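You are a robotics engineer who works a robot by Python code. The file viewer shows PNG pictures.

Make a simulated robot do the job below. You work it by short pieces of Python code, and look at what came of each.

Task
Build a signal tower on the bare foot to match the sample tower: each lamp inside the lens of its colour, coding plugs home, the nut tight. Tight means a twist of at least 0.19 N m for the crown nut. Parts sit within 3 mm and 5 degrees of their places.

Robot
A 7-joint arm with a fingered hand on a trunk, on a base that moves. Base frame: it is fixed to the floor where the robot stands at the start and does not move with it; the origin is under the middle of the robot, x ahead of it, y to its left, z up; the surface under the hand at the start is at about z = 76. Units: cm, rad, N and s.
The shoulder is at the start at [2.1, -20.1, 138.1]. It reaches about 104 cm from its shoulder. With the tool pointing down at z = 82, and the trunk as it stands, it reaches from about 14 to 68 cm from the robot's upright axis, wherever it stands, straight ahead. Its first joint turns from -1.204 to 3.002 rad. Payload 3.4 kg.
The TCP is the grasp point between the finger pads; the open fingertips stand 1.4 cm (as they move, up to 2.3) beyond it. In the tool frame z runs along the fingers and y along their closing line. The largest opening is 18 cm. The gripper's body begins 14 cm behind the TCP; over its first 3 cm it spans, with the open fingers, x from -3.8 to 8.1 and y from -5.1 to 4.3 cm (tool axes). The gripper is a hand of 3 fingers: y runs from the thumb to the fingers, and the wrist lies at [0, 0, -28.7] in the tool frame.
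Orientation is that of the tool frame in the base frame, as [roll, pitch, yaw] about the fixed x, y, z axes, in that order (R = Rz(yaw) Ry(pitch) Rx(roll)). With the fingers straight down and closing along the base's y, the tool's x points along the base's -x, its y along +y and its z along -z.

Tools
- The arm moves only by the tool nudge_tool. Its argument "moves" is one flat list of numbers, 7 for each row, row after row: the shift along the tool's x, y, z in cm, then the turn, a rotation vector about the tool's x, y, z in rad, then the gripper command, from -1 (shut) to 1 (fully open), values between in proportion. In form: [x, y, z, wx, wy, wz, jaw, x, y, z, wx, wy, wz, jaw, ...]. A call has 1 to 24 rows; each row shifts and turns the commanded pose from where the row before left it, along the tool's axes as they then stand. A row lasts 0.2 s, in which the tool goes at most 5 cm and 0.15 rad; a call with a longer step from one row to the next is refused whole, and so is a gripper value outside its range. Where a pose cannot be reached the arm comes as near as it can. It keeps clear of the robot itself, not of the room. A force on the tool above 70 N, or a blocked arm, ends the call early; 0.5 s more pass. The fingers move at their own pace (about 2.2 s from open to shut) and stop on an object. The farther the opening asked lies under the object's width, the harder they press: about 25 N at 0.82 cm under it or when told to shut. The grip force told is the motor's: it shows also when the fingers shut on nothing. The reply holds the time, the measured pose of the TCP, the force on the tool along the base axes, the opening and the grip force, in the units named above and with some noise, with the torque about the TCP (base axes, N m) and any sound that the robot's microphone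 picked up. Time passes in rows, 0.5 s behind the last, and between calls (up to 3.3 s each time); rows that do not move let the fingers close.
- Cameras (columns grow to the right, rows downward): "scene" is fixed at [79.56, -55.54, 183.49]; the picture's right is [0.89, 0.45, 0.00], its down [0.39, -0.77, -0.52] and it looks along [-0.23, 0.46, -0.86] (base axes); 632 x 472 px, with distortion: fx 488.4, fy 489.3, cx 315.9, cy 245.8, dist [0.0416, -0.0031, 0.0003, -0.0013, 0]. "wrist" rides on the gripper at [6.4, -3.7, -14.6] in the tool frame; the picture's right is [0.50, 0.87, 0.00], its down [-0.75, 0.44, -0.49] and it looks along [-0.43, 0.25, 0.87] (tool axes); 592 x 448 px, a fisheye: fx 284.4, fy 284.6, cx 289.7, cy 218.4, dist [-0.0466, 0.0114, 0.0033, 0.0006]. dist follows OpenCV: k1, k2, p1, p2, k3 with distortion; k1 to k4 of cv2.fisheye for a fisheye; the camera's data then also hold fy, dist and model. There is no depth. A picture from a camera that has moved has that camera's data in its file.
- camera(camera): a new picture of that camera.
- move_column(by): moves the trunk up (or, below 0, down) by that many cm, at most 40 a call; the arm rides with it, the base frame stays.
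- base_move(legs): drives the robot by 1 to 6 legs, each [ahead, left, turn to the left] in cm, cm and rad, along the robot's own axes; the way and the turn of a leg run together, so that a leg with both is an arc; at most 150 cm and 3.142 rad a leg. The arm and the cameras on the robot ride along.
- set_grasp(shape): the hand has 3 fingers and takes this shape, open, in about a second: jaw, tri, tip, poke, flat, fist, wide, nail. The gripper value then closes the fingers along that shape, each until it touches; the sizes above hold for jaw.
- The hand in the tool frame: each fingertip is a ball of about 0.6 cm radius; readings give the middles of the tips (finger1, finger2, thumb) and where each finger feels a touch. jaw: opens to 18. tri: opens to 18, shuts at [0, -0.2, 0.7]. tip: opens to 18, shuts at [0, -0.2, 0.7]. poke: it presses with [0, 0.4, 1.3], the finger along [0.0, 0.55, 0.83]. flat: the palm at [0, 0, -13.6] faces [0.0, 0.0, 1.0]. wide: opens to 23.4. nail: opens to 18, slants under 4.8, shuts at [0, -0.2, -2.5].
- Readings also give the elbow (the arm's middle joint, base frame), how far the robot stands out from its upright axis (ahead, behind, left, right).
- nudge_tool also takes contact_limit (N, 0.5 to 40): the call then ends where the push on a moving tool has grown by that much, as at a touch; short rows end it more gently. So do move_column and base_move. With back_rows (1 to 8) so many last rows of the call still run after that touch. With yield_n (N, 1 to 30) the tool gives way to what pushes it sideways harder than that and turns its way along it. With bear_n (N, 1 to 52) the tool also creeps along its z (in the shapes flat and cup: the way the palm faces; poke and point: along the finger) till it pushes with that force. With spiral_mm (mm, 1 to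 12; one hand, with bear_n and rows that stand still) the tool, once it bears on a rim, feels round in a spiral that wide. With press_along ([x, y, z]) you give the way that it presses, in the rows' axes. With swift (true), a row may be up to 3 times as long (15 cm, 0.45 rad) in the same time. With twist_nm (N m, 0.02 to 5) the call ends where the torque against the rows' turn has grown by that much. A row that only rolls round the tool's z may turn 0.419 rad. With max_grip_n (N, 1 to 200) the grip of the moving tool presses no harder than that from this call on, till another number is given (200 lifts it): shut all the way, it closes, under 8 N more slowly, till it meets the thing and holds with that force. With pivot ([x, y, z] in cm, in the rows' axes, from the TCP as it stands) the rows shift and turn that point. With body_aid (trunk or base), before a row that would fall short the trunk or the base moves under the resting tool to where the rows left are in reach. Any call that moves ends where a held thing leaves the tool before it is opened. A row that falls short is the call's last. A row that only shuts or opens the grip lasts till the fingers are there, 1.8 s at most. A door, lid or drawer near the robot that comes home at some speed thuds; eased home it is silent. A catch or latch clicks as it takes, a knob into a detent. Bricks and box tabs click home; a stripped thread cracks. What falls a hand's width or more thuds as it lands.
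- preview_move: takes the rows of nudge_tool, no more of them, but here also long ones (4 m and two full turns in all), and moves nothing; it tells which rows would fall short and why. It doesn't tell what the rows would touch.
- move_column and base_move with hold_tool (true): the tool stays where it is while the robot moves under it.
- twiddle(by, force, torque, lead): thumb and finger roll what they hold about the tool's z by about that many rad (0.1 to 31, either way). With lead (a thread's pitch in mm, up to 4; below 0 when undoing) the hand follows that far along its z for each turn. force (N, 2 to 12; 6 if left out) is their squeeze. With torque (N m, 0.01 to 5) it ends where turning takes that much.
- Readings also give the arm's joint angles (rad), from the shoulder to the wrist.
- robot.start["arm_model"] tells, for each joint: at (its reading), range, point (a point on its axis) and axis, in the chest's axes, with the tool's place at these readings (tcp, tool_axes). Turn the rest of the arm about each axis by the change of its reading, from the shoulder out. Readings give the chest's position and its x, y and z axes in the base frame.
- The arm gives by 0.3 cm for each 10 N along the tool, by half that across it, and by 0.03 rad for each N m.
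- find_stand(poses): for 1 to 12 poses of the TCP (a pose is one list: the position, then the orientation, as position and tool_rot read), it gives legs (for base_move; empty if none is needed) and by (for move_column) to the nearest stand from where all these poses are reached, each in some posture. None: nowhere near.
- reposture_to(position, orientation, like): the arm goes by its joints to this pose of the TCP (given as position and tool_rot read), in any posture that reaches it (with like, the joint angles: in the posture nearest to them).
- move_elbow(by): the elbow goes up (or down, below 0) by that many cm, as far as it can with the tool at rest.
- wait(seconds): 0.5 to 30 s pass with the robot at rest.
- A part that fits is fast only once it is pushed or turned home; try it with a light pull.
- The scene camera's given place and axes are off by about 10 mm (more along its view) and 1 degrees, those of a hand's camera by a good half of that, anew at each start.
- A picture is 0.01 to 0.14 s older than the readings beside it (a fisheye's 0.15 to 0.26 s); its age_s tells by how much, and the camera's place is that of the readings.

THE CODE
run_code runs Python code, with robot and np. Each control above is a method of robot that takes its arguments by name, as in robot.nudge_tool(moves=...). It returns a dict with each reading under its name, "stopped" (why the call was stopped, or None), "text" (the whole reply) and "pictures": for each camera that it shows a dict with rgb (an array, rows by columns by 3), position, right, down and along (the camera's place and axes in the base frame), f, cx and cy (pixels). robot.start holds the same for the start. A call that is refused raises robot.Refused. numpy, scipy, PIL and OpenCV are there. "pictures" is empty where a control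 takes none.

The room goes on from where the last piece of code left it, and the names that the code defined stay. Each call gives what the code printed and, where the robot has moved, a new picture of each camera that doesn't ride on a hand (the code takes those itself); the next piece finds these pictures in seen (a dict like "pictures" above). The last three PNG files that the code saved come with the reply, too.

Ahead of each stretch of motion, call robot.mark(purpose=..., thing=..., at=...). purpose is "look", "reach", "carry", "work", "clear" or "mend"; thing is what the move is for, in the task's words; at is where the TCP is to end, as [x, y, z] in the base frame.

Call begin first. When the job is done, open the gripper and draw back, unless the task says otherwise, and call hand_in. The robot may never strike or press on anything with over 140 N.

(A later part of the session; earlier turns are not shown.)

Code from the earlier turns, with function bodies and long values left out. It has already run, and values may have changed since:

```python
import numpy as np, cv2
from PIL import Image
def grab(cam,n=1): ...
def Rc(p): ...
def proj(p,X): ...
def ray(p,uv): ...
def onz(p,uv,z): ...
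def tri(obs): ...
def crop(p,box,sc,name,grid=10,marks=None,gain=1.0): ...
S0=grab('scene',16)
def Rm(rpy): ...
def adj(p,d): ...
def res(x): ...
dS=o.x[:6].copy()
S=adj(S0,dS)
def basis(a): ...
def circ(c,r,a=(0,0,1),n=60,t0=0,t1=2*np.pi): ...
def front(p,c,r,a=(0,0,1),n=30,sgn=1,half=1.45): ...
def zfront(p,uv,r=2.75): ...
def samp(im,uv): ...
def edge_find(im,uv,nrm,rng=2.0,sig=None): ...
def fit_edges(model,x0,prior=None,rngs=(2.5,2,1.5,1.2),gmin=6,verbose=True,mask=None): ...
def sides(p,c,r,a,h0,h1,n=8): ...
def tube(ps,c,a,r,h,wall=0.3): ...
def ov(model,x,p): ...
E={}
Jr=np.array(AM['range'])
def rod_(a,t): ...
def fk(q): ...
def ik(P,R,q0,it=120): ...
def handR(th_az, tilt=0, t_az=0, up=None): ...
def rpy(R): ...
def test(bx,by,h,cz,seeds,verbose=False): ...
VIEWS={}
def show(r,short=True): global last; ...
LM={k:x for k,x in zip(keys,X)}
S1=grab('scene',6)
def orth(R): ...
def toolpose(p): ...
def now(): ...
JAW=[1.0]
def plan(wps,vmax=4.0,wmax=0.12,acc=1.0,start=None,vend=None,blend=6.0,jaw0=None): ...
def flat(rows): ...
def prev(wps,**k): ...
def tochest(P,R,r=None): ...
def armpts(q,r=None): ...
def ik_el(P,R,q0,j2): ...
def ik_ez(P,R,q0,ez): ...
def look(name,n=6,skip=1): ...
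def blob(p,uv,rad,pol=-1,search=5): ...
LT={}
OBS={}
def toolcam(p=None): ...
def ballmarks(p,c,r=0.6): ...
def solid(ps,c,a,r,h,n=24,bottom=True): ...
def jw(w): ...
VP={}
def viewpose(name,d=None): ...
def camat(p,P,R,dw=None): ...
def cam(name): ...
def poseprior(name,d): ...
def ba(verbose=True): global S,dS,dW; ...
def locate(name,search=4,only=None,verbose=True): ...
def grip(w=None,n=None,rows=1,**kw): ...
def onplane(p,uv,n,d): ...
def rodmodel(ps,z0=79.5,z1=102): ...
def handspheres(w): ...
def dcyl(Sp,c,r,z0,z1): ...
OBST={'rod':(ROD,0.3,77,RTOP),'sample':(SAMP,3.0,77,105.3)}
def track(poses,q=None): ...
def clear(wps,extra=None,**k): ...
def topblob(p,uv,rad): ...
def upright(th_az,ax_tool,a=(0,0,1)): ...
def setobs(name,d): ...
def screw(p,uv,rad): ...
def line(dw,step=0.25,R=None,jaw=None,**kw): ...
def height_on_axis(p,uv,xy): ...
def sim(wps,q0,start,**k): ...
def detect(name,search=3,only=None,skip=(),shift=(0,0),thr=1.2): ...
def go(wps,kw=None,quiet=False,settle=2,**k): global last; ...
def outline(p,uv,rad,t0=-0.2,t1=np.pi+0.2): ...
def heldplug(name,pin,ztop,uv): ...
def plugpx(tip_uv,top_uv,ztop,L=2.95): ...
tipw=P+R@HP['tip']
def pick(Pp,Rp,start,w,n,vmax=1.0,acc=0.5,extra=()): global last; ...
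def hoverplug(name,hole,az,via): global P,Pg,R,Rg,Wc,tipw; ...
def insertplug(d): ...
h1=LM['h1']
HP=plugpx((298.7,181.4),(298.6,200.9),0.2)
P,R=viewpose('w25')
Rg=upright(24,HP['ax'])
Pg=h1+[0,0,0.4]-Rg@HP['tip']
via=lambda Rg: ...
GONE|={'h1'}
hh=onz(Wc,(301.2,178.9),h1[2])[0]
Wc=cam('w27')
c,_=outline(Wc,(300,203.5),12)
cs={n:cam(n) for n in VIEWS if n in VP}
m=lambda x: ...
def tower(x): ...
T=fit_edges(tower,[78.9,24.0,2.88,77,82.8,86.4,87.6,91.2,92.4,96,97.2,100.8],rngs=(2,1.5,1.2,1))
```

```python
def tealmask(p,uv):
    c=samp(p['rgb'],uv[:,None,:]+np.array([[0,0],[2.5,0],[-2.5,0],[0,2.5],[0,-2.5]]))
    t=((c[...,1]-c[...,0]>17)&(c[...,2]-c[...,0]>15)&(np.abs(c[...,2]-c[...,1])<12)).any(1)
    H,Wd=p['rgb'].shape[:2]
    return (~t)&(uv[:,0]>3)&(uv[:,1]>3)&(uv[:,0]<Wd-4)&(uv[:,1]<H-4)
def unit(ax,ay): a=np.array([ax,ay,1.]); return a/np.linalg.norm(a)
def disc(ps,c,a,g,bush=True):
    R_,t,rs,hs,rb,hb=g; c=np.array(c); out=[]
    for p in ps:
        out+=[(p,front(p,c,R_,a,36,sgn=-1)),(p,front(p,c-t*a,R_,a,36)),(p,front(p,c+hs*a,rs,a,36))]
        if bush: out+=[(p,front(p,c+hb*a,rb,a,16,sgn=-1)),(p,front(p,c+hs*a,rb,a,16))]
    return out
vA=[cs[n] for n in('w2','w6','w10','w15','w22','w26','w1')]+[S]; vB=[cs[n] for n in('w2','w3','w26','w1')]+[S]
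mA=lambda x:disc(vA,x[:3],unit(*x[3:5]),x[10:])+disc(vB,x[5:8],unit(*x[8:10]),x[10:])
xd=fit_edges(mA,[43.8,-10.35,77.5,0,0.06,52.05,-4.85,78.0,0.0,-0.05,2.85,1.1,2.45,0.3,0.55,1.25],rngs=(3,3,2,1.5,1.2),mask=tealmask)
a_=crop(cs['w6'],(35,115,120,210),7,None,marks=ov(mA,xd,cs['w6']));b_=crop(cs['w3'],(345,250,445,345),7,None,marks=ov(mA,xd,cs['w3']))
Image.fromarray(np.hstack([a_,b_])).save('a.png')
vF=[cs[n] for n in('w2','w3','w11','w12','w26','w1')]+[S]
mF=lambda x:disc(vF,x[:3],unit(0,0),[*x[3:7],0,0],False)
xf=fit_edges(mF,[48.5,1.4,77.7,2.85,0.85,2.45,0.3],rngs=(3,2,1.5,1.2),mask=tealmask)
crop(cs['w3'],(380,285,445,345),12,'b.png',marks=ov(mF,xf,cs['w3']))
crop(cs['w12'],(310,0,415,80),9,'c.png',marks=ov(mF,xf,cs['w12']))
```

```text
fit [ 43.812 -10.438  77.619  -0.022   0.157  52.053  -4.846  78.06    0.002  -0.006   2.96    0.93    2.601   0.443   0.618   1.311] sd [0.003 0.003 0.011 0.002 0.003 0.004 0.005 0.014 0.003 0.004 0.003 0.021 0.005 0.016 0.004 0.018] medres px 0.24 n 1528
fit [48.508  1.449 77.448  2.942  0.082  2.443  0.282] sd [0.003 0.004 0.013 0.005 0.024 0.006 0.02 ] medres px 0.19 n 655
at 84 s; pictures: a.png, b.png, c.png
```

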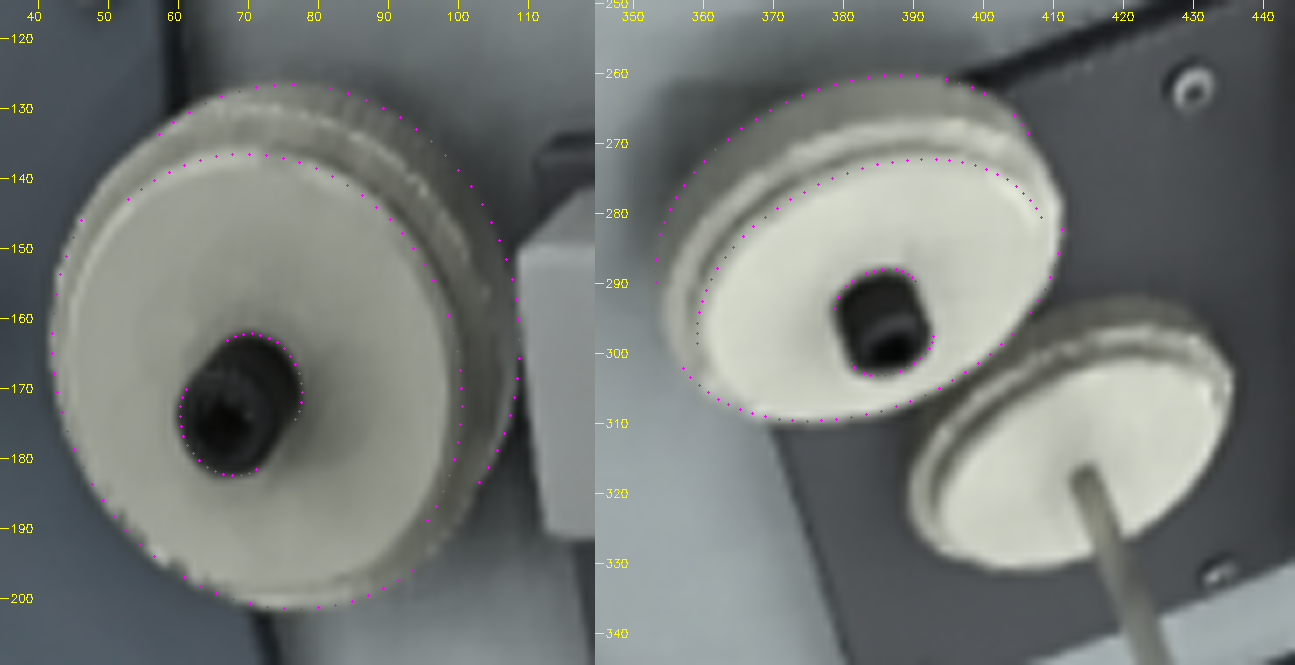

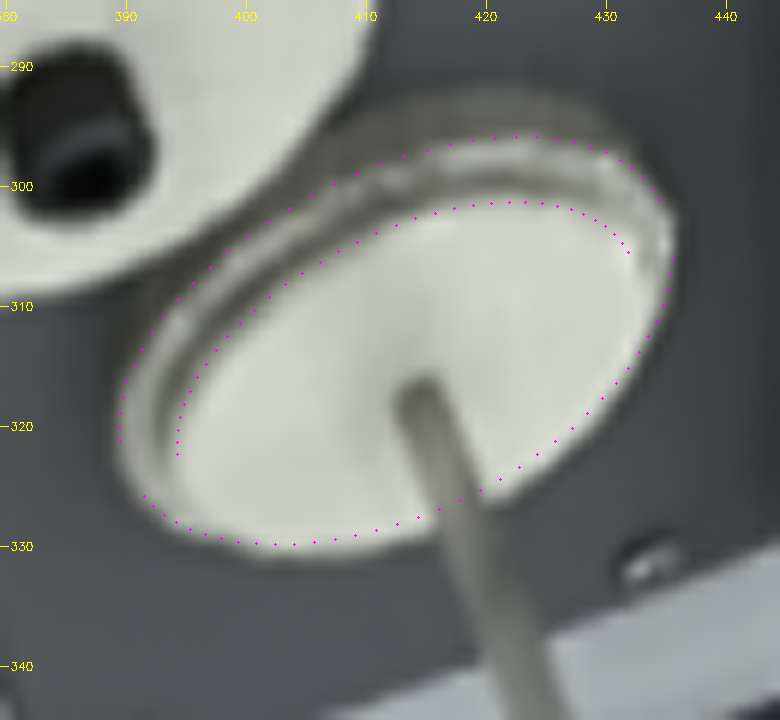

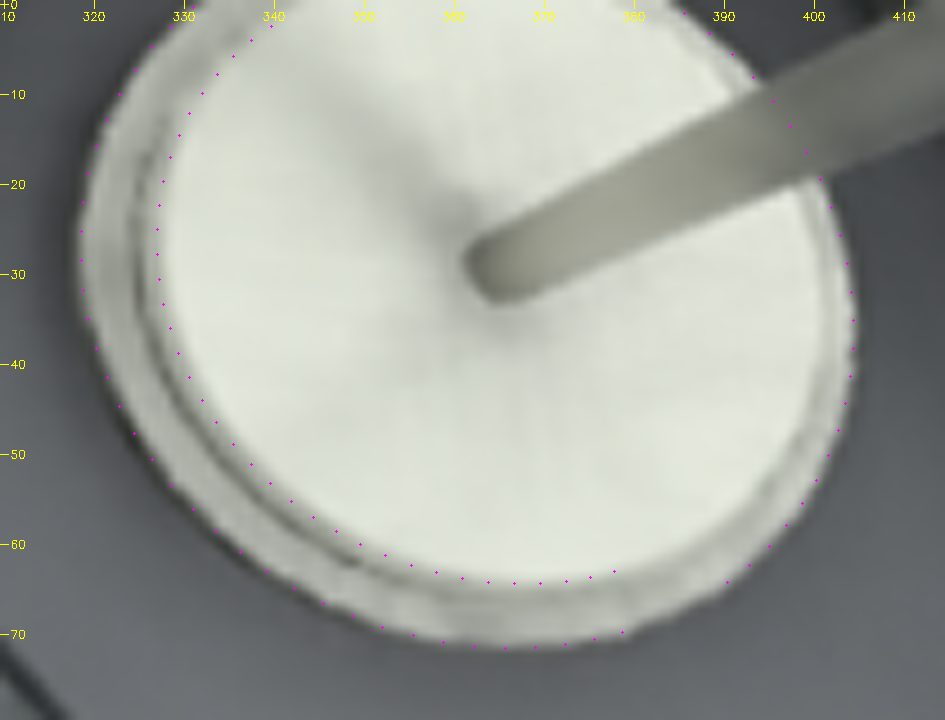

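```python
def hexm(p,P,R,z,r=4.3):
    v=np.array([[r*np.cos(np.radians(a)),r*np.sin(np.radians(a)),z] for a in range(30,391,60)])
    pts=np.concatenate([np.linspace(v[i],v[i+1],10) for i in range(6)]); return proj(p,P+pts@R.T)
a_=crop(S0,(35,185,165,300),6,None,marks=[hexm(S,*viewpose('w0'),z) for z in(-13.6,-17)],gain=1.1)
b_=crop(S1,(290,100,420,215),6,None,marks=[hexm(S,*viewpose('w1'),z) for z in(-13.6,-17)],gain=1.1)
Image.fromarray(np.hstack([a_,b_])).save('a.png')
Sx=adj(grab('scene',8),dS)
crop(Sx,(235,150,345,275),8,'b.png',marks=[hexm(S,*viewpose('w27'),z) for z in(-13.6,)],gain=1.2)
```

```text
at 84 s; pictures: a.png, b.png
```

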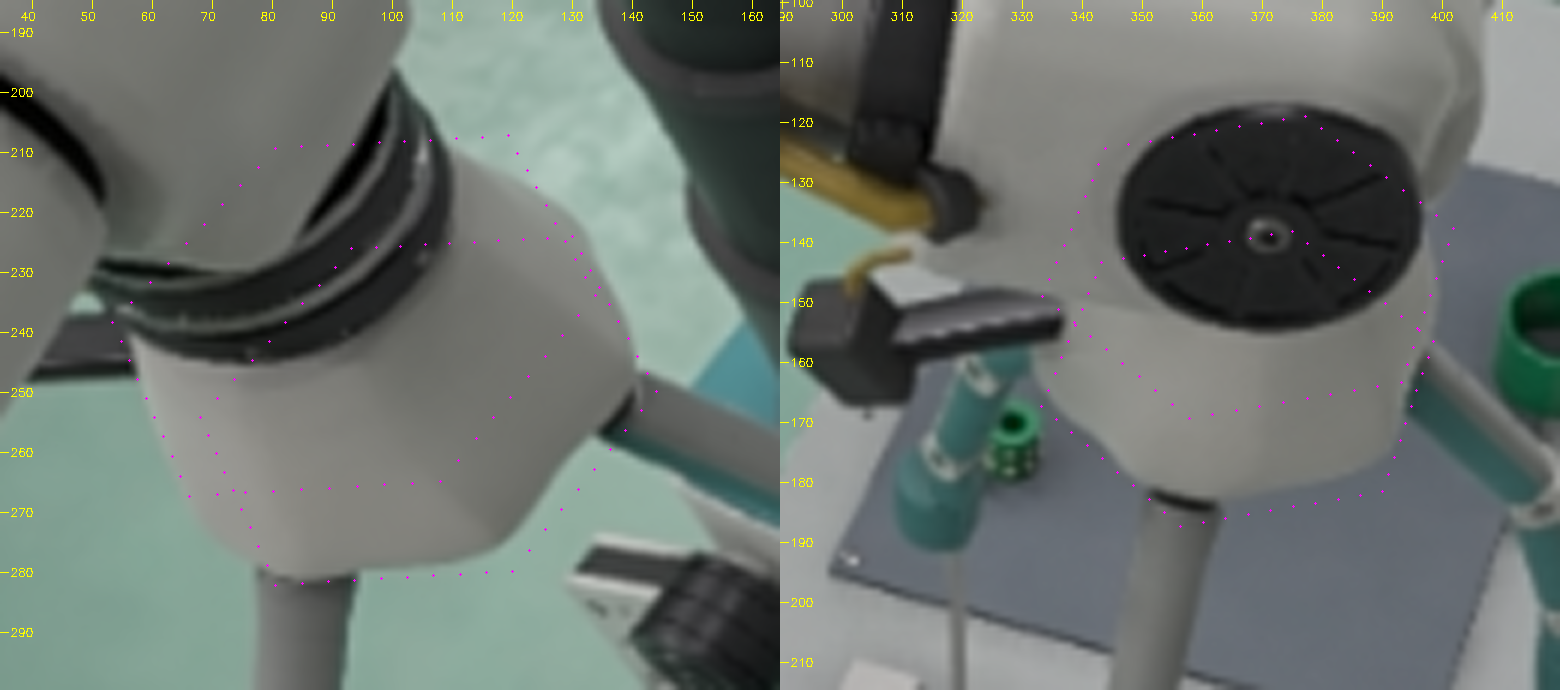

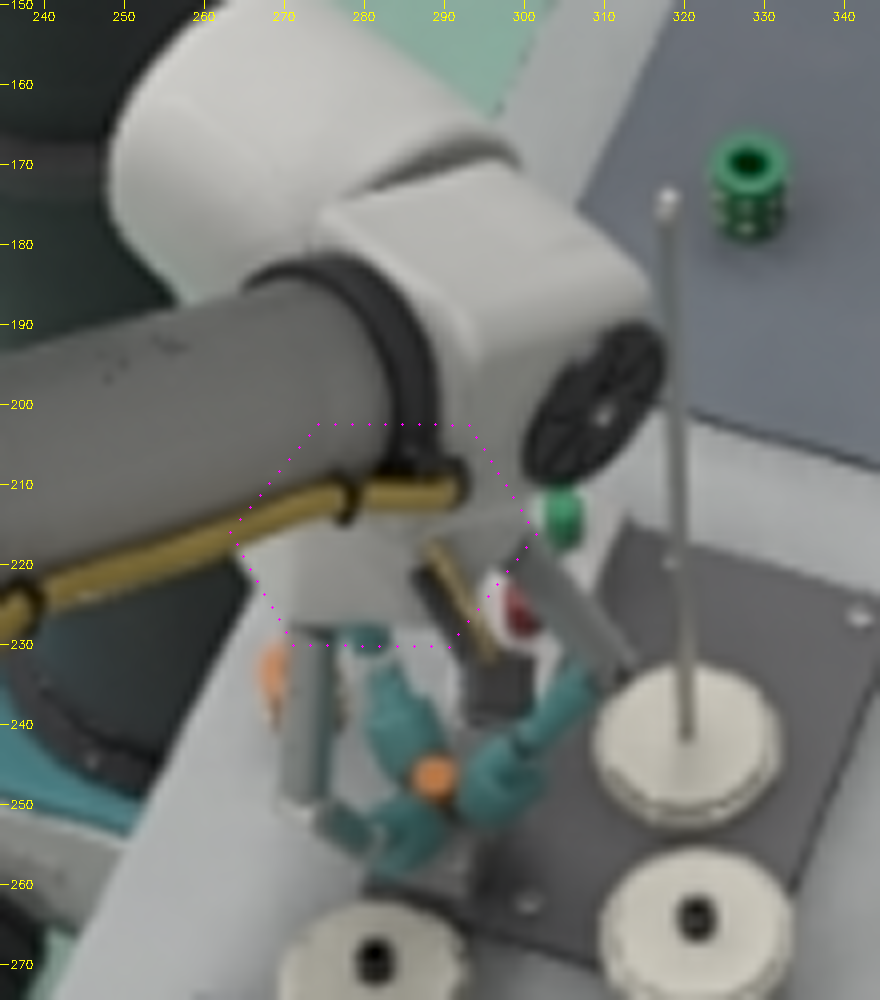

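```python
def wristframe(name):
    r=VIEWS[name]['r']; P,R=viewpose(name); q=np.array(r['joint angles']); Rb=orth(np.array(r['chest axes']).T)
    p,Rq,pts,axs=fk(q); return P-28.7*R[:,2],Rb@axs[5],Rb@axs[4],R
def motm(p,name,spec):
    c,a,f,R=wristframe(name); return [proj(p,circ(c+a*t,r,a,40)) for t,r in spec]+[proj(p,[c])]+[proj(p,circ(c-f*t,r,f,40)) for t,r in((5.5,3.6),(15,3.3))]
spec=[(-3.9,2.3),(-3.5,3.5),(4,3.6),(9.5,3.6)]
a_=crop(S1,(285,0,425,165),5,None,marks=motm(S,'w1',spec),gain=1.1)
b_=crop(Sx,(225,125,335,245),7,None,marks=motm(S,'w27',spec),gain=1.1)
Image.fromarray(np.hstack([a_,b_[:a_.shape[0]]])).save('a.png')
```

```text
at 84 s; pictures: a.png
```

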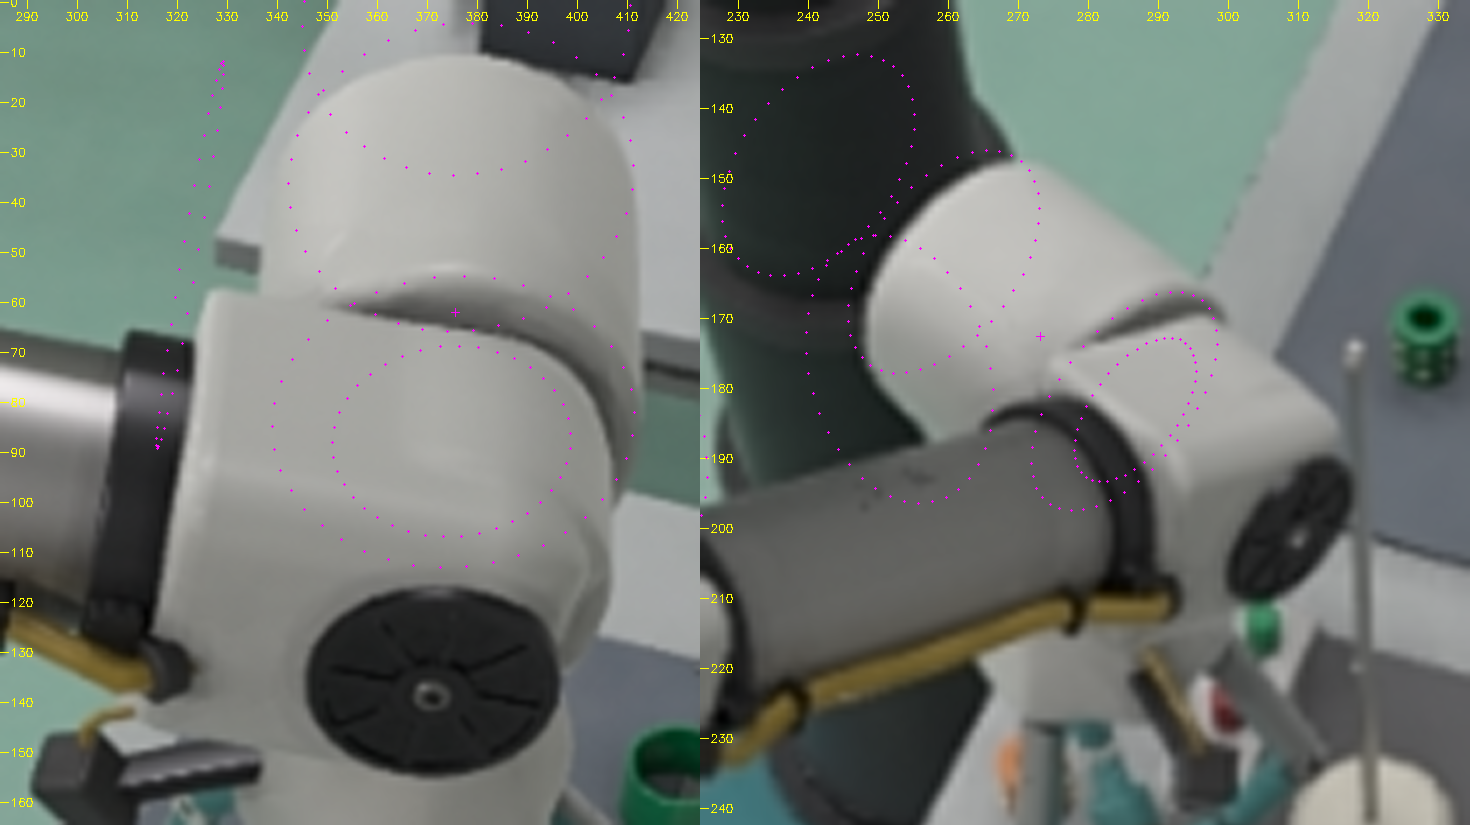

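```python
_hs=handspheres
def handspheres2(w):
    H=_hs(w)[:-2]; return np.vstack([H,[[0,0,-24,3.8]]])
def armspheres(q,P,R):
    Rb=orth(np.array(last['chest axes']).T); c0=np.array(last['chest position']); p,Rq,pts,axs=fk(q); pts=pts@Rb.T+c0; axs=axs@Rb.T
    c=P-28.7*R[:,2]; a=axs[5]; f=axs[4]; out=[]
    for t in np.arange(-10,3.5,1.6): out+=[[*x,0.6] for x in circ(c+a*t,3.2,a+1e-6,14)]
    w=c-6.9*a; el=pts[3]
    for t in np.arange(3,36,2.5): out.append([*(w-f*t),4.6 if t<20 else 5.8]); out.append([*(w-f*t-4*a),1.2])
    out.append([*el,8.5])
    out+=[[*(pts[1]+(el-pts[1])*t),6.5] for t in np.linspace(0,1,12)]
    return np.array(out)
WALL=(np.array([92.6,21,0]),np.array([0.991,0.136,0]))
OBST['sample']=(T[:2].copy(),2.95,77,103.6); OBST['snut']=(T[:2].copy(),1.4,77,105.3); ROD=np.array([48.50,1.44]); OBST['rod']=(ROD,0.3,77,104.6)
def sim(wps,q0,start,extra=None,**k):
    rows,poses=plan(wps,start=start,**k); qs=track(poses,q0); res={}; ob=dict(OBST); ob.update(extra or {})
    for i,((P,R),row,q) in enumerate(zip(poses,rows,qs)):
        H=handspheres2((row[6]+1)*9); H[:,:3]=P+H[:,:3]@R.T
        for nm,Sp in(('hand',H),('arm',armspheres(q,P,R))):
            ds={n:dcyl(Sp,*o_).min() for n,o_ in ob.items()}; ds['wall']=((WALL[0]-Sp[:,:3])@WALL[1]-Sp[:,3]).min()
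            if nm=='hand': ds['table']=(Sp[:,2]-Sp[:,3]).min()-76.0
            for n,d in ds.items():
                if d<res.get((nm,n),(99,))[0]: res[(nm,n)]=(d,i)
    qs=np.array(qs); err=np.linalg.norm(armpts(qs[-1])[0]-poses[-1][0])
    print(len(rows),'rows',{a+'-'+b:(round(float(d),1),i) for (a,b),(d,i) in res.items() if d<6},'q',qs[-1].round(2),'margin',np.minimum(qs-Jr[:,0],Jr[:,1]-qs).min(0).round(1),'elbow',armpts(qs[-1])[2][3].round(0),'err',err.round(1))
    return qs[-1],poses[-1]
m=lambda x:tube([S,cs['w0'],cs['w1']],x[:3],x[3:5],2.92,4.0,0.32)
xs=fit_edges(m,[84.7,20.8,76.75,0.235,0.03],rngs=(1.2,1.0,1.0))
crop(cs['w1'],(340,240,380,285),14,'a.png',grid=5,marks=ov(m,xs,cs['w1']))
def tiltgrip(c,a,th_az,tilt,t_az,h):
    "hand pose on a round part (base centre c, axis a): wrist leaned by tilt toward t_az; ball plane crosses the axis at height h"
    a=np.array(a,float);a/=np.linalg.norm(a); cr=np.cross([0,0,1],a); n=np.linalg.norm(cr)
    Ra=np.eye(3) if n<1e-9 else rod_(cr/n,np.arctan2(n,a[2]))
    R=Ra@handR(th_az,tilt,t_az); return np.array(c)+a*h-0.7*R[:,2],R
def ballheights(P,R,c,a,r):
    "radial travel and height of each ball where it meets the part"
    out=[]
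    for az in (30,150,270):
        e=R@np.array([np.cos(np.radians(az)),np.sin(np.radians(az)),0]); o=P+0.7*R[:,2]-c
        f=lambda t:np.linalg.norm(np.cross(o+t*e,a))-(r+0.55)
        from scipy.optimize import brentq
        t=brentq(f,0.01,8); out.append((round(t,2),round(float((o+t*e)@a),2)))
    return out
sa=unit(*xs[3:5]); P27,R27=viewpose('w27')
for th,tl,ta in ((332,20,222),(332,19.5,230),(337,20,230),(335,20.5,225),(332,19,238)):
    Pg,Rg=tiltgrip(xs[:3],sa,th,tl,ta,2.55); print(th,tl,ta,Pg.round(2),(-Rg[:,2]).round(2),ballheights(Pg,Rg,xs[:3],sa,2.92))
    wps=[(P27+[0,0,5],R27,jw(2.4)),([48,-13,90],handR(10),jw(4)),([72,0,92],handR(350),jw(8)),(Pg+[1.5,-9,8],Rg,jw(7.6)),(Pg+sa*5,Rg),(Pg,Rg)]
    q,st=sim(wps,last['joint angles'],(P27,R27),vmax=4,extra={'splate':(np.array([79,20.5]),3.9,70,76.75)})
    sim([(Pg+[0,0,0.01],)],q,st,jaw0=jw(7.6))
```

```text
fit [84.852 20.96  76.777  0.218 -0.006] sd [0.023 0.039 0.038 0.007 0.008] medres px 0.14 n 257
332 20 222 [85.36 20.78 79.95] [-0.05 -0.23  0.97] [(3.69, 1.31), (3.56, 3.33), (3.49, 2.96)]
23 rows {'hand-rod': (2.5, 1), 'hand-sample': (1.7, 22), 'hand-snut': (3.3, 22), 'hand-splate': (1.1, 22), 'hand-wall': (0.6, 19), 'hand-table': (1.8, 22), 'arm-sample': (4.5, 22), 'arm-snut': (5.8, 22), 'arm-wall': (2.7, 19)} q [ 1.08  0.24 -1.38  0.48 -1.63  1.06  0.81] margin [1.8 0.6 0.8 0.3 0.6 0.7 2.1] elbow [ 55.  -2. 121.] err 0.0
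1 rows {'hand-sample': (1.7, 0), 'hand-snut': (3.3, 0), 'hand-wall': (1.4, 0), 'hand-table': (1.8, 0), 'arm-sample': (4.5, 0), 'arm-snut': (5.8, 0), 'arm-wall': (4.1, 0)} q [ 1.08  0.24 -1.38  0.48 -1.63  1.06  0.81] margin [1.9 0.6 1.2 0.4 1.2 1.  2.2] elbow [ 55.  -2. 121.] err 0.0
332 19.5 230 [85.39 20.76 79.94] [-0.01 -0.26  0.97] [(3.66, 1.39), (3.58, 3.44), (3.48, 2.79)]
23 rows {'hand-rod': (2.5, 1), 'hand-sample': (2.0, 22), 'hand-snut': (3.5, 22), 'hand-splate': (1.2, 22), 'hand-wall': (0.3, 19), 'hand-table': (1.9, 22), 'arm-sample': (5.5, 22), 'arm-wall': (2.4, 19)} q [ 1.08  0.19 -1.36  0.36 -1.57  1.09  0.71] margin [1.8 0.6 0.8 0.3 0.6 0.7 2.1] elbow [ 55.  -0. 121.] err 0.0
1 rows {'hand-sample': (2.0, 0), 'hand-snut': (3.5, 0), 'hand-wall': (1.2, 0), 'hand-table': (1.9, 0), 'arm-sample': (5.5, 0), 'arm-wall': (4.1, 0)} q [ 1.08  0.19 -1.36  0.36 -1.57  1.09  0.71] margin [1.9 0.6 1.2 0.3 1.3 0.9 2.3] elbow [ 55.  -0. 121.] err 0.0
337 20 230 [85.38 20.76 79.94] [-0.01 -0.27  0.96] [(3.68, 1.32), (3.57, 3.38), (3.49, 2.9)]
23 rows {'hand-rod': (2.5, 1), 'hand-sample': (1.6, 22), 'hand-snut': (3.2, 22), 'hand-splate': (1.1, 22), 'hand-wall': (0.0, 19), 'hand-table': (1.8, 22), 'arm-sample': (5.6, 22), 'arm-wall': (2.6, 19)} q [ 1.08  0.21 -1.36  0.39 -1.57  1.08  0.63] margin [1.8 0.6 0.8 0.3 0.6 0.7 2.1] elbow [ 55.  -1. 121.] err 0.0
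1 rows {'hand-sample': (1.6, 0), 'hand-snut': (3.2, 0), 'hand-wall': (0.9, 0), 'hand-table': (1.8, 0), 'arm-sample': (5.6, 0), 'arm-wall': (4.2, 0)} q [ 1.08  0.21 -1.36  0.39 -1.57  1.08  0.63] margin [1.9 0.6 1.2 0.4 1.3 0.9 2.4] elbow [ 55.  -1. 121.] err 0.0
335 20.5 225 [85.37 20.77 79.94] [-0.04 -0.25  0.97] [(3.7, 1.28), (3.56, 3.35), (3.5, 2.97)]
23 rows {'hand-rod': (2.5, 1), 'hand-sample': (1.5, 22), 'hand-snut': (3.1, 22), 'hand-splate': (1.0, 22), 'hand-wall': (0.4, 19), 'hand-table': (1.8, 22), 'arm-sample': (4.9, 22), 'arm-wall': (2.8, 19)} q [ 1.08  0.24 -1.37  0.47 -1.61  1.05  0.73] margin [1.8 0.6 0.8 0.3 0.6 0.7 2.1] elbow [ 55.  -2. 121.] err 0.0
1 rows {'hand-sample': (1.5, 0), 'hand-snut': (3.1, 0), 'hand-wall': (1.2, 0), 'hand-table': (1.8, 0), 'arm-sample': (5.0, 0), 'arm-wall': (4.2, 0)} q [ 1.08  0.24 -1.37  0.47 -1.61  1.05  0.73] margin [1.9 0.6 1.2 0.4 1.3 1.  2.3] elbow [ 55.  -2. 121.] err 0.0
332 19 238 [85.42 20.75 79.94] [ 0.03 -0.28  0.96] [(3.63, 1.49), (3.6, 3.52), (3.47, 2.63)]
23 rows {'hand-rod': (2.5, 1), 'hand-sample': (2.0, 22), 'hand-snut': (3.5, 22), 'hand-splate': (1.3, 22), 'hand-wall': (-0.0, 19), 'hand-table': (1.8, 22), 'arm-wall': (2.2, 18)} q [ 1.1   0.1  -1.34  0.15 -1.51  1.13  0.57] margin [1.8 0.5 0.8 0.1 0.6 0.7 2.1] elbow [ 55.   3. 121.] err 0.0
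1 rows {'hand-sample': (2.0, 0), 'hand-snut': (3.5, 0), 'hand-wall': (0.9, 0), 'hand-table': (1.8, 0), 'arm-wall': (3.4, 0)} q [ 1.1   0.1  -1.34  0.15 -1.51  1.13  0.57] margin [1.9 0.5 1.2 0.1 1.4 0.9 2.4] elbow [ 55.   3. 121.] err 0.0
at 84 s; pictures: a.png
```

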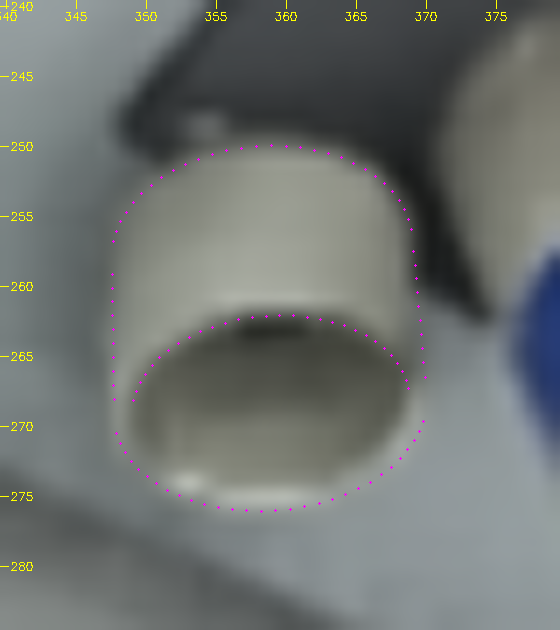

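```python
Pg,Rg=tiltgrip(xs[:3],sa,332,20.3,220,2.55); Ph=Pg-Rg[:,2]*7
wps=[(P27+[0,0,5],R27,jw(2.4)),([46,-14,90],handR(15),jw(3.5)),([70,-3,92],handR(350),jw(7.6)),(Ph+[-1,-8,2.5],Rg,jw(7.6)),(Ph,Rg)]
JAW[0]=jw(2.3)
sim(wps,last['joint angles'],(P27,R27),vmax=4.4,acc=1.2,vend=0.7); prev(wps,vmax=4.4,acc=1.2,vend=0.7)
```

```text
20 rows {'hand-rod': (2.4, 0), 'hand-sample': (1.3, 18), 'hand-snut': (2.8, 18), 'hand-wall': (2.2, 19), 'hand-table': (3.9, 0), 'arm-wall': (3.5, 19)} q [ 1.16  0.4  -1.41  0.79 -1.66  1.14  0.98] margin [1.8 0.8 0.8 0.3 0.6 0.7 2. ] elbow [ 55.  -8. 124.] err 0.0
20 rows: every row is in reach
fingertips at the last pose, as now bent (base frame): [[84.2, 18.6, 85.3], [84.9, 20.1, 85.7], [85.9, 18.5, 85.5]]
at 84 s; pictures: scene
```

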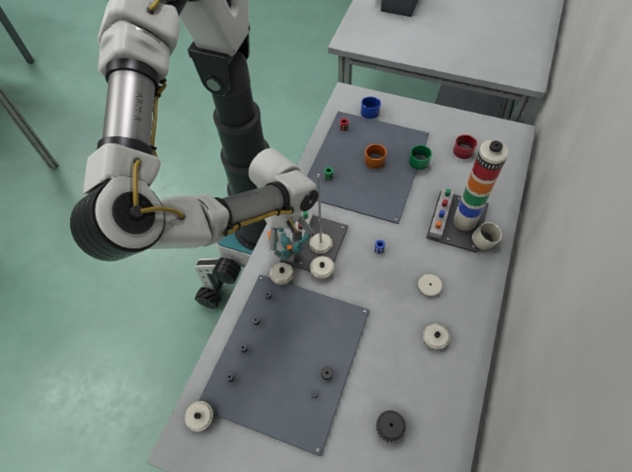

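```python
Ph2=Ph+[-0.3,-3.0,0.8]
wps=[(P27+[0,0,5],R27,jw(2.4)),([46,-14,90],handR(15),jw(3.5)),([70,-4,92],handR(350),jw(7.6)),([84,7,90],Rg,jw(7.6)),(Ph2,Rg)]
sim(wps,last['joint angles'],(P27,R27),vmax=4.4,acc=1.2,vend=0.7)
robot.mark(purpose='clear',thing='orange coding plug',at=[43.0,-4.7,85.2])
r=robot.nudge_tool(moves=flat([[0,0,-0.5,0,0,0,-1],[0,0,0,0,0,0,-1],[0,0,-0.1,0,0,0,jw(2.4)]]),max_grip_n=8); JAW[0]=jw(2.4); print(r['grip_width'],r['contact_force'],r['position'])
robot.mark(purpose='reach',thing='white sleeve',at=[float(v) for v in Pg])
r=go(wps,start=(P27+[0,0,0.12],R27),vmax=4.4,acc=1.2,vend=0.7,quiet=True)
look('w28',10); locate('w28',4)
Wc=cam('w28')
m=lambda x:tube([Wc],x[:3],x[3:5],2.92,4.0,0.32)
crop(Wc,(0,0,592,448),2,'a.png',grid=50,marks=[proj(Wc,LM[k]) for k in LT]+ov(m,xs,Wc))
print(last['trunk travel left (down, up)'])
```

```text
20 rows {'hand-rod': (2.4, 0), 'hand-sample': (1.9, 19), 'hand-snut': (3.5, 19), 'hand-wall': (2.9, 19), 'hand-table': (3.9, 0), 'arm-wall': (4.3, 19)} q [ 1.16  0.47 -1.41  0.86 -1.64  1.14  0.98] margin [1.8 0.9 0.8 0.3 0.6 0.7 2. ] elbow [ 55. -11. 124.] err 0.0
2.38 [0.2, 0.7, 0.3] [42.84, -4.87, 80.23]
22 rows -> [84.73, 16.09, 87.19] F [0.6, 0.8, -0.2] w 7.47 elbow [54.84, -11.46, 124.08] [1.154, 0.485, -1.398, 0.895, -1.667, 1.148, 1.007]
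w28 at [84.7  16.14 87.27] tilt [-0.059 -0.231] corr [-0.03 -0.1  -0.01] {'m2b': 1.4}
[-48.7, 5.5]
at 91 s; pictures: scene, a.png
```

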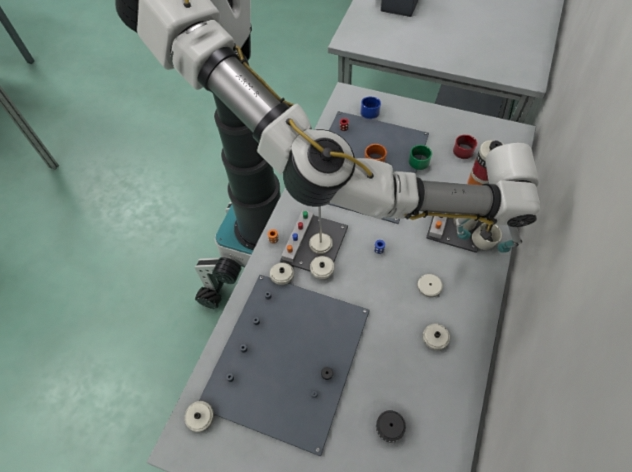

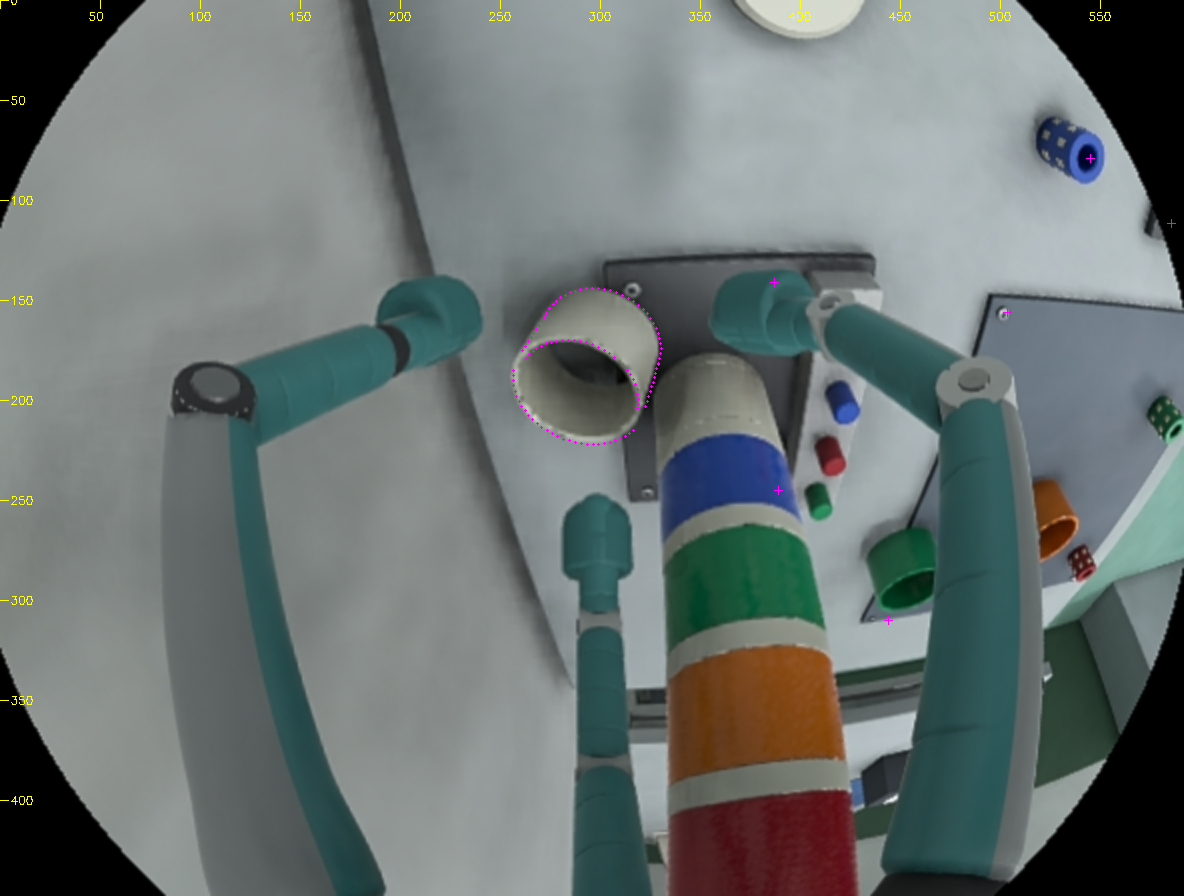

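```python
print('edge',onz(Wc,[(196,60),(216,130),(246,225)],76.0).round(1).tolist(),'band outer',onz(Wc,[(187,60),(207,130),(238,225)],76.0).round(1).tolist())
m=lambda x:tube([Wc,S,cs['w1']],x[:3],x[3:5],x[5],x[6],0.32)
xs2=fit_edges(m,[*xs,2.92,4.0],rngs=(2,1.5,1.2),mask=tealmask)
m=lambda x:tube([Wc],x[:3],x[3:5],x[5],x[6],0.32)
xs3=fit_edges(m,xs2,prior=lambda x:np.r_[(x[2]-xs2[2])/0.03,(x[5:]-xs2[5:])/0.03],rngs=(2,1.5,1.2),mask=tealmask)
crop(Wc,(245,130,345,235),9,'b.png',marks=ov(m,xs3,Wc))
def towerS(x): return [(Wc,q) for q in sides(Wc,[x[0],x[1],0],2.9,(0,0,1),80,99,40)]+[(Wc,front(Wc,[x[0],x[1],z],2.9,half=1.1)) for z in T[4:11]]
print(fit_edges(towerS,T[:2]))
sa=unit(*xs3[3:5])
Pg,Rg=tiltgrip(xs3[:3],sa,332,20.3,220,2.55); print(Pg,ballheights(Pg,Rg,xs3[:3],sa,2.92))
P,R=viewpose('w28')
wps=[(Pg-Rg[:,2]*4.5,Rg),(Pg,Rg,jw(7.4))]
sim(wps,last['joint angles'],(P,R),vmax=1.5,acc=0.6,extra={'sleeve':(xs3[:2]+[0.5,0],2.9,70,79.5)}); prev(wps,vmax=1.5,acc=0.6)
```

```text
edge [[93.7, 9.8, 76.0], [92.7, 16.9, 76.0], [91.1, 29.2, 76.0]] band outer [[94.6, 9.7, 76.0], [93.6, 16.8, 76.0], [92.1, 29.2, 76.0]]
fit [84.97  21.165 76.408  0.224  0.02   2.957  3.952] sd [0.01  0.034 0.049 0.004 0.004 0.009 0.027] medres px 0.2 n 272
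fit [84.974 21.17  76.405  0.229  0.023  2.964  3.935] sd [0.01  0.025 0.03  0.004 0.005 0.009 0.025] medres px 0.16 n 96
fit [79.178 24.025] sd [0.005 0.008] medres px 0.36 n 195
[79.17769037 24.02456582]
[85.50860471 21.08552067 79.57479644] [(3.69, 1.28), (3.55, 3.31), (3.5, 3.0)]
9 rows {'hand-sample': (1.2, 8), 'hand-snut': (2.8, 8), 'hand-sleeve': (0.6, 8), 'hand-wall': (1.2, 8), 'hand-table': (1.5, 8), 'arm-sample': (3.5, 8), 'arm-snut': (4.7, 8), 'arm-wall': (3.0, 4)} q [ 1.09  0.22 -1.4   0.48 -1.66  1.06  0.84] margin [1.8 0.6 1.2 0.4 1.2 0.9 2. ] elbow [ 55.  -1. 121.] err 0.0
9 rows: every row is in reach
fingertips at the last pose, as now bent (base frame): [[81.6, 18.9, 78.3], [85.3, 25.3, 79.8], [89.2, 18.9, 78.6]]
at 91 s; pictures: scene, b.png
```

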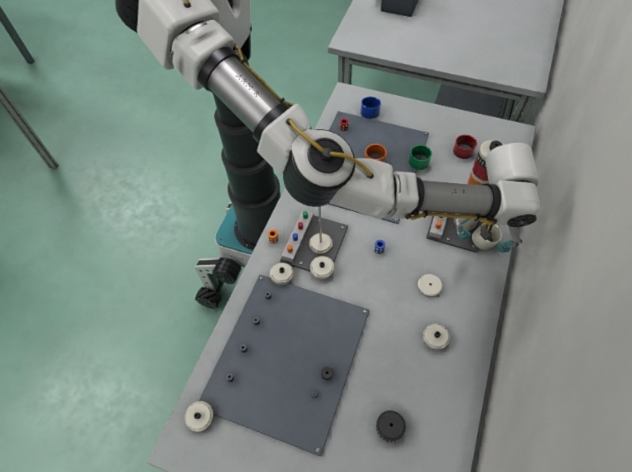

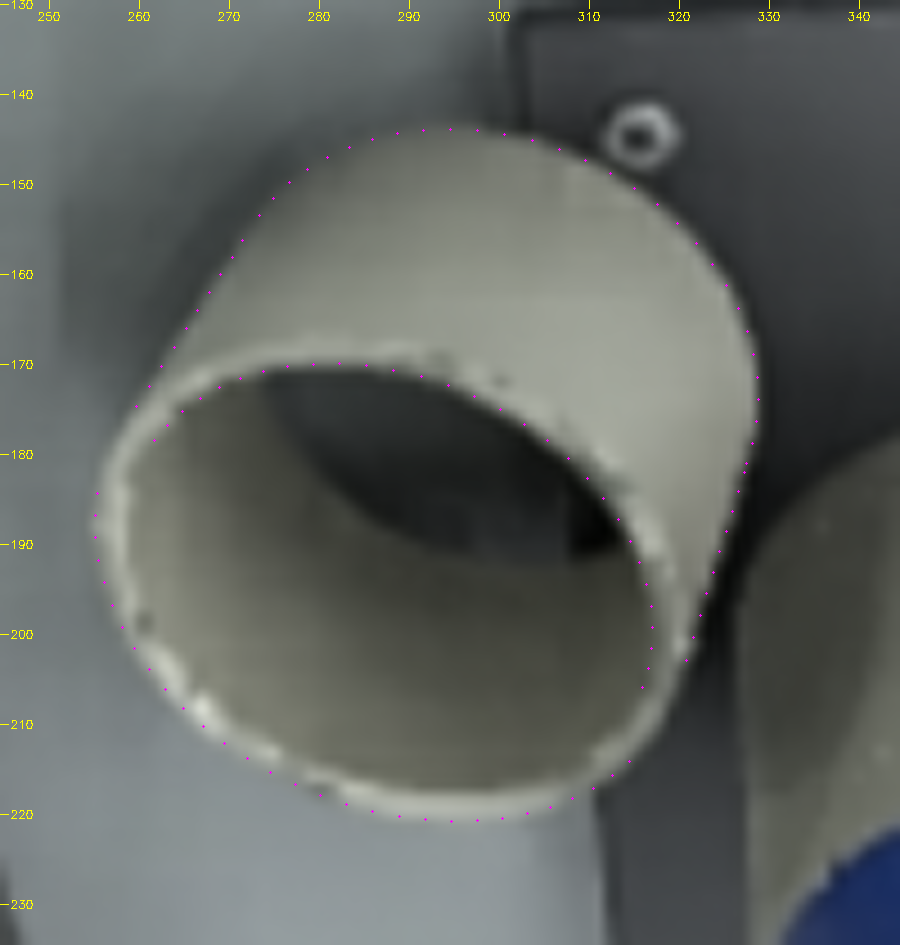

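```python
m=lambda x:tube([Wc],[x[0],x[1],76.63],x[2:4],x[4],x[5],0.3)
x=fit_edges(m,[84.97,21.05,0.226,0.02,2.93,3.95],rngs=(2,1.5,1.2),mask=tealmask)
sc=np.array([x[0],x[1],76.63]); sa=unit(*x[2:4])
Pg,Rg=tiltgrip(sc,sa,332,20.3,220,2.5); print(Pg,ballheights(Pg,Rg,sc,sa,2.92))
wps=[(Pg-Rg[:,2]*4.5,Rg),(Pg,Rg,jw(7.4))]
r=go(wps,start=(P,R),vmax=1.3,acc=0.6,vend=0.4,kw=dict(contact_limit=6))
look('w29',8); locate('w29',4)
Wc=cam('w29')
m=lambda x:tube([Wc],[x[0],x[1],76.63],x[2:4],x[4],x[5],0.3)
x2=fit_edges(m,x,rngs=(3,2,1.5,1.2),mask=tealmask)
P,R=viewpose('w29'); sc=np.array([x2[0],x2[1],76.63]); sa=unit(*x2[2:4]); print(ballheights(P,R,sc,sa,2.92))
crop(Wc,(190,100,410,320),5,'b.png',marks=ov(m,x2,Wc))
```

```text
fit [84.968 21.015  0.23   0.029  2.936  3.891] sd [0.009 0.015 0.003 0.005 0.008 0.027] medres px 0.12 n 95
[85.49529708 20.94725764 79.75090655] [(3.69, 1.23), (3.55, 3.26), (3.5, 2.95)]
12 rows; stopped None
clock: 95.2
position: [85.43, 20.91, 79.79]
tool_rot: [3.084, 0.192, -2.088]
contact_force: [0.3, -0.2, 0.6]
mean force: [-0.23, 0.39, -0.2]
torque: [0.02, 0.02, 0.0]
grip_width: 7.37
grip_force: 0.1
fingertips: [[3.66, 2.24, 0.73], [-3.79, 2.21, 0.67], [-0.04, -4.35, 0.76]]
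joint angles: [1.098, 0.229, -1.408, 0.511, -1.676, 1.075, 0.878]
elbow: [55.36, -1.78, 121.12]
joints allow a turn about the tool's z of: [2.094, -3.84]
trunk travel left (down, up): [-48.7, 5.5]
w29 at [85.38 20.89 79.84] tilt [-0.044 -0.193] corr [-0.14 -0.    0.  ] {'ss1': 0.3}
fit [84.905 20.931  0.224  0.024  2.942  3.9  ] sd [0.007 0.011 0.003 0.004 0.007 0.023] medres px 0.17 n 87
[(3.64, 1.37), (3.51, 3.31), (3.56, 3.02)]
at 95 s; pictures: scene, b.png
```

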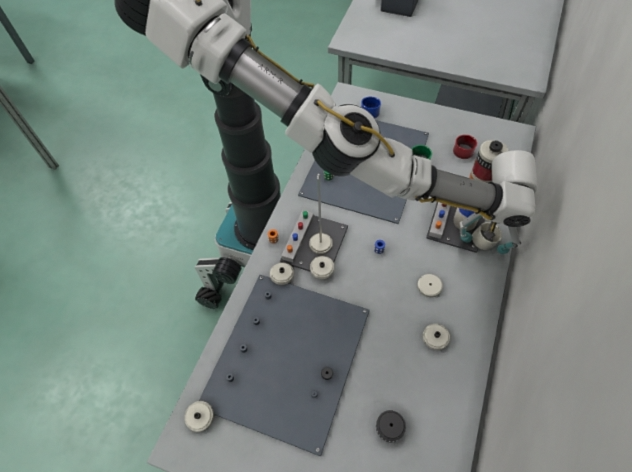

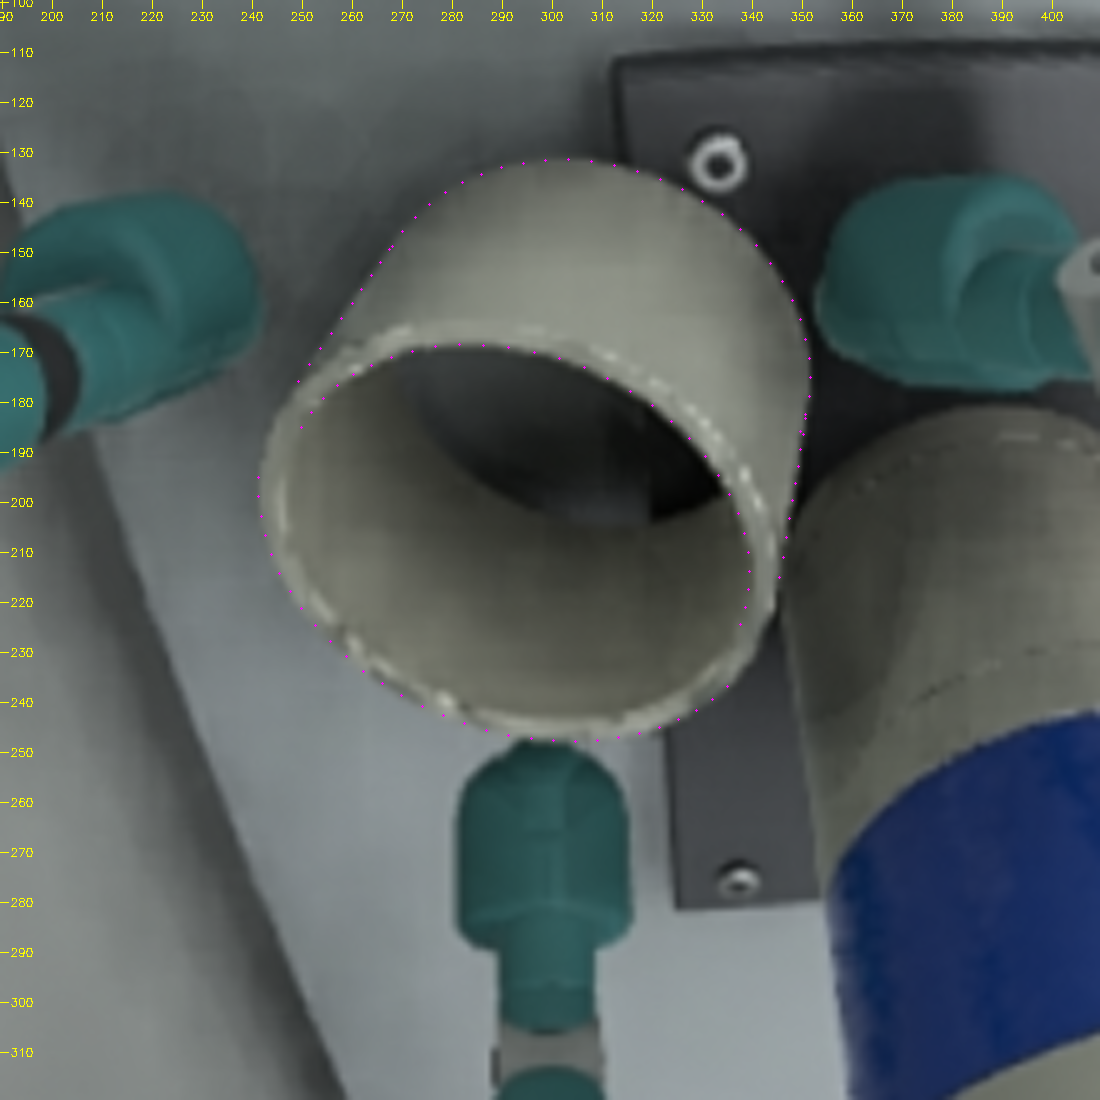

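```python
r=grip(None,7,rows=2)
look('w30',8); locate('w30',4)
def heldfit(name,x0,model,**k):
    "fit a held part in the tool frame; x = centre (3), axis slopes (2); the axis points up the hand"
    TC=toolcam(VIEWS[name]['p'])
    m=lambda x:model(TC,x[:3],-unit(-x[3],-x[4]))
    x=fit_edges(m,x0,mask=tealmask,**k); a=-unit(-x[3],-x[4])
    print('centre',x[:3].round(2),'lean',np.degrees(np.arccos(-a[2])).round(1),'toward tool az',np.degrees(np.arctan2(a[1],a[0])).round(0))
    return x,a,TC,ov(m,x,TC)
def tubeA(p,c,a,r,h,wall=0.3):
    c=np.array(c); return [(p,front(p,c,r,a)),(p,front(p,c+h*a,r,a,sgn=-1)),(p,front(p,c+h*a,r-wall,a)),(p,front(p,c+h*a,r-wall,a,sgn=-1))]+[(p,q) for q in sides(p,c,r,a,0.1*h,0.9*h)]
sleeveM=lambda p,c,a:tubeA(p,c,a,2.94,3.92)
at=R.T@sa; x0=[*(R.T@(sc-P)),at[0]/-at[2],at[1]/-at[2]]; print(np.round(x0,3))
xh,ah,TC,mk=heldfit('w30',x0,sleeveM,rngs=(4,3,2,1.5,1.2))
crop(TC,(190,100,410,320),5,'b.png',marks=mk)
```

```text
stopped None
clock: 96.8
position: [85.44, 20.93, 79.78]
tool_rot: [3.084, 0.192, -2.088]
contact_force: [0.2, -0.5, -0.5]
mean force: [0.05, 0.17, 0.09]
torque: [0.0, -0.03, -0.02]
grip_width: 5.6
grip_force: 7.2
fingertips: [[3.08, 1.8, 0.68], [-2.97, 1.8, 0.75], [0.0, -3.2, 0.68]]
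touch: [[2.7, 1.5, 0.83], [-2.71, 1.61, 0.73], [-0.04, -2.92, 0.66]]
joint angles: [1.098, 0.229, -1.408, 0.513, -1.676, 1.075, 0.88]
elbow: [55.36, -1.78, 121.12]
joints allow a turn about the tool's z of: [2.094, -3.84]
trunk travel left (down, up): [-48.7, 5.5]
w30 at [85.44 20.88 79.78] tilt [-0.044 -0.193] corr [-0.08 -0.03 -0.06] {'m2b': 0.5, 'ss1': 0.4}
[ 0.808  0.254  3.138 -0.331 -0.132]
fit [ 0.623  0.346  3.187 -0.304 -0.097] sd [0.01  0.01  0.018 0.003 0.003] medres px 0.22 n 101
centre [0.62 0.35 3.19] lean 17.7 toward tool az -162.0
at 97 s; pictures: scene, b.png
```

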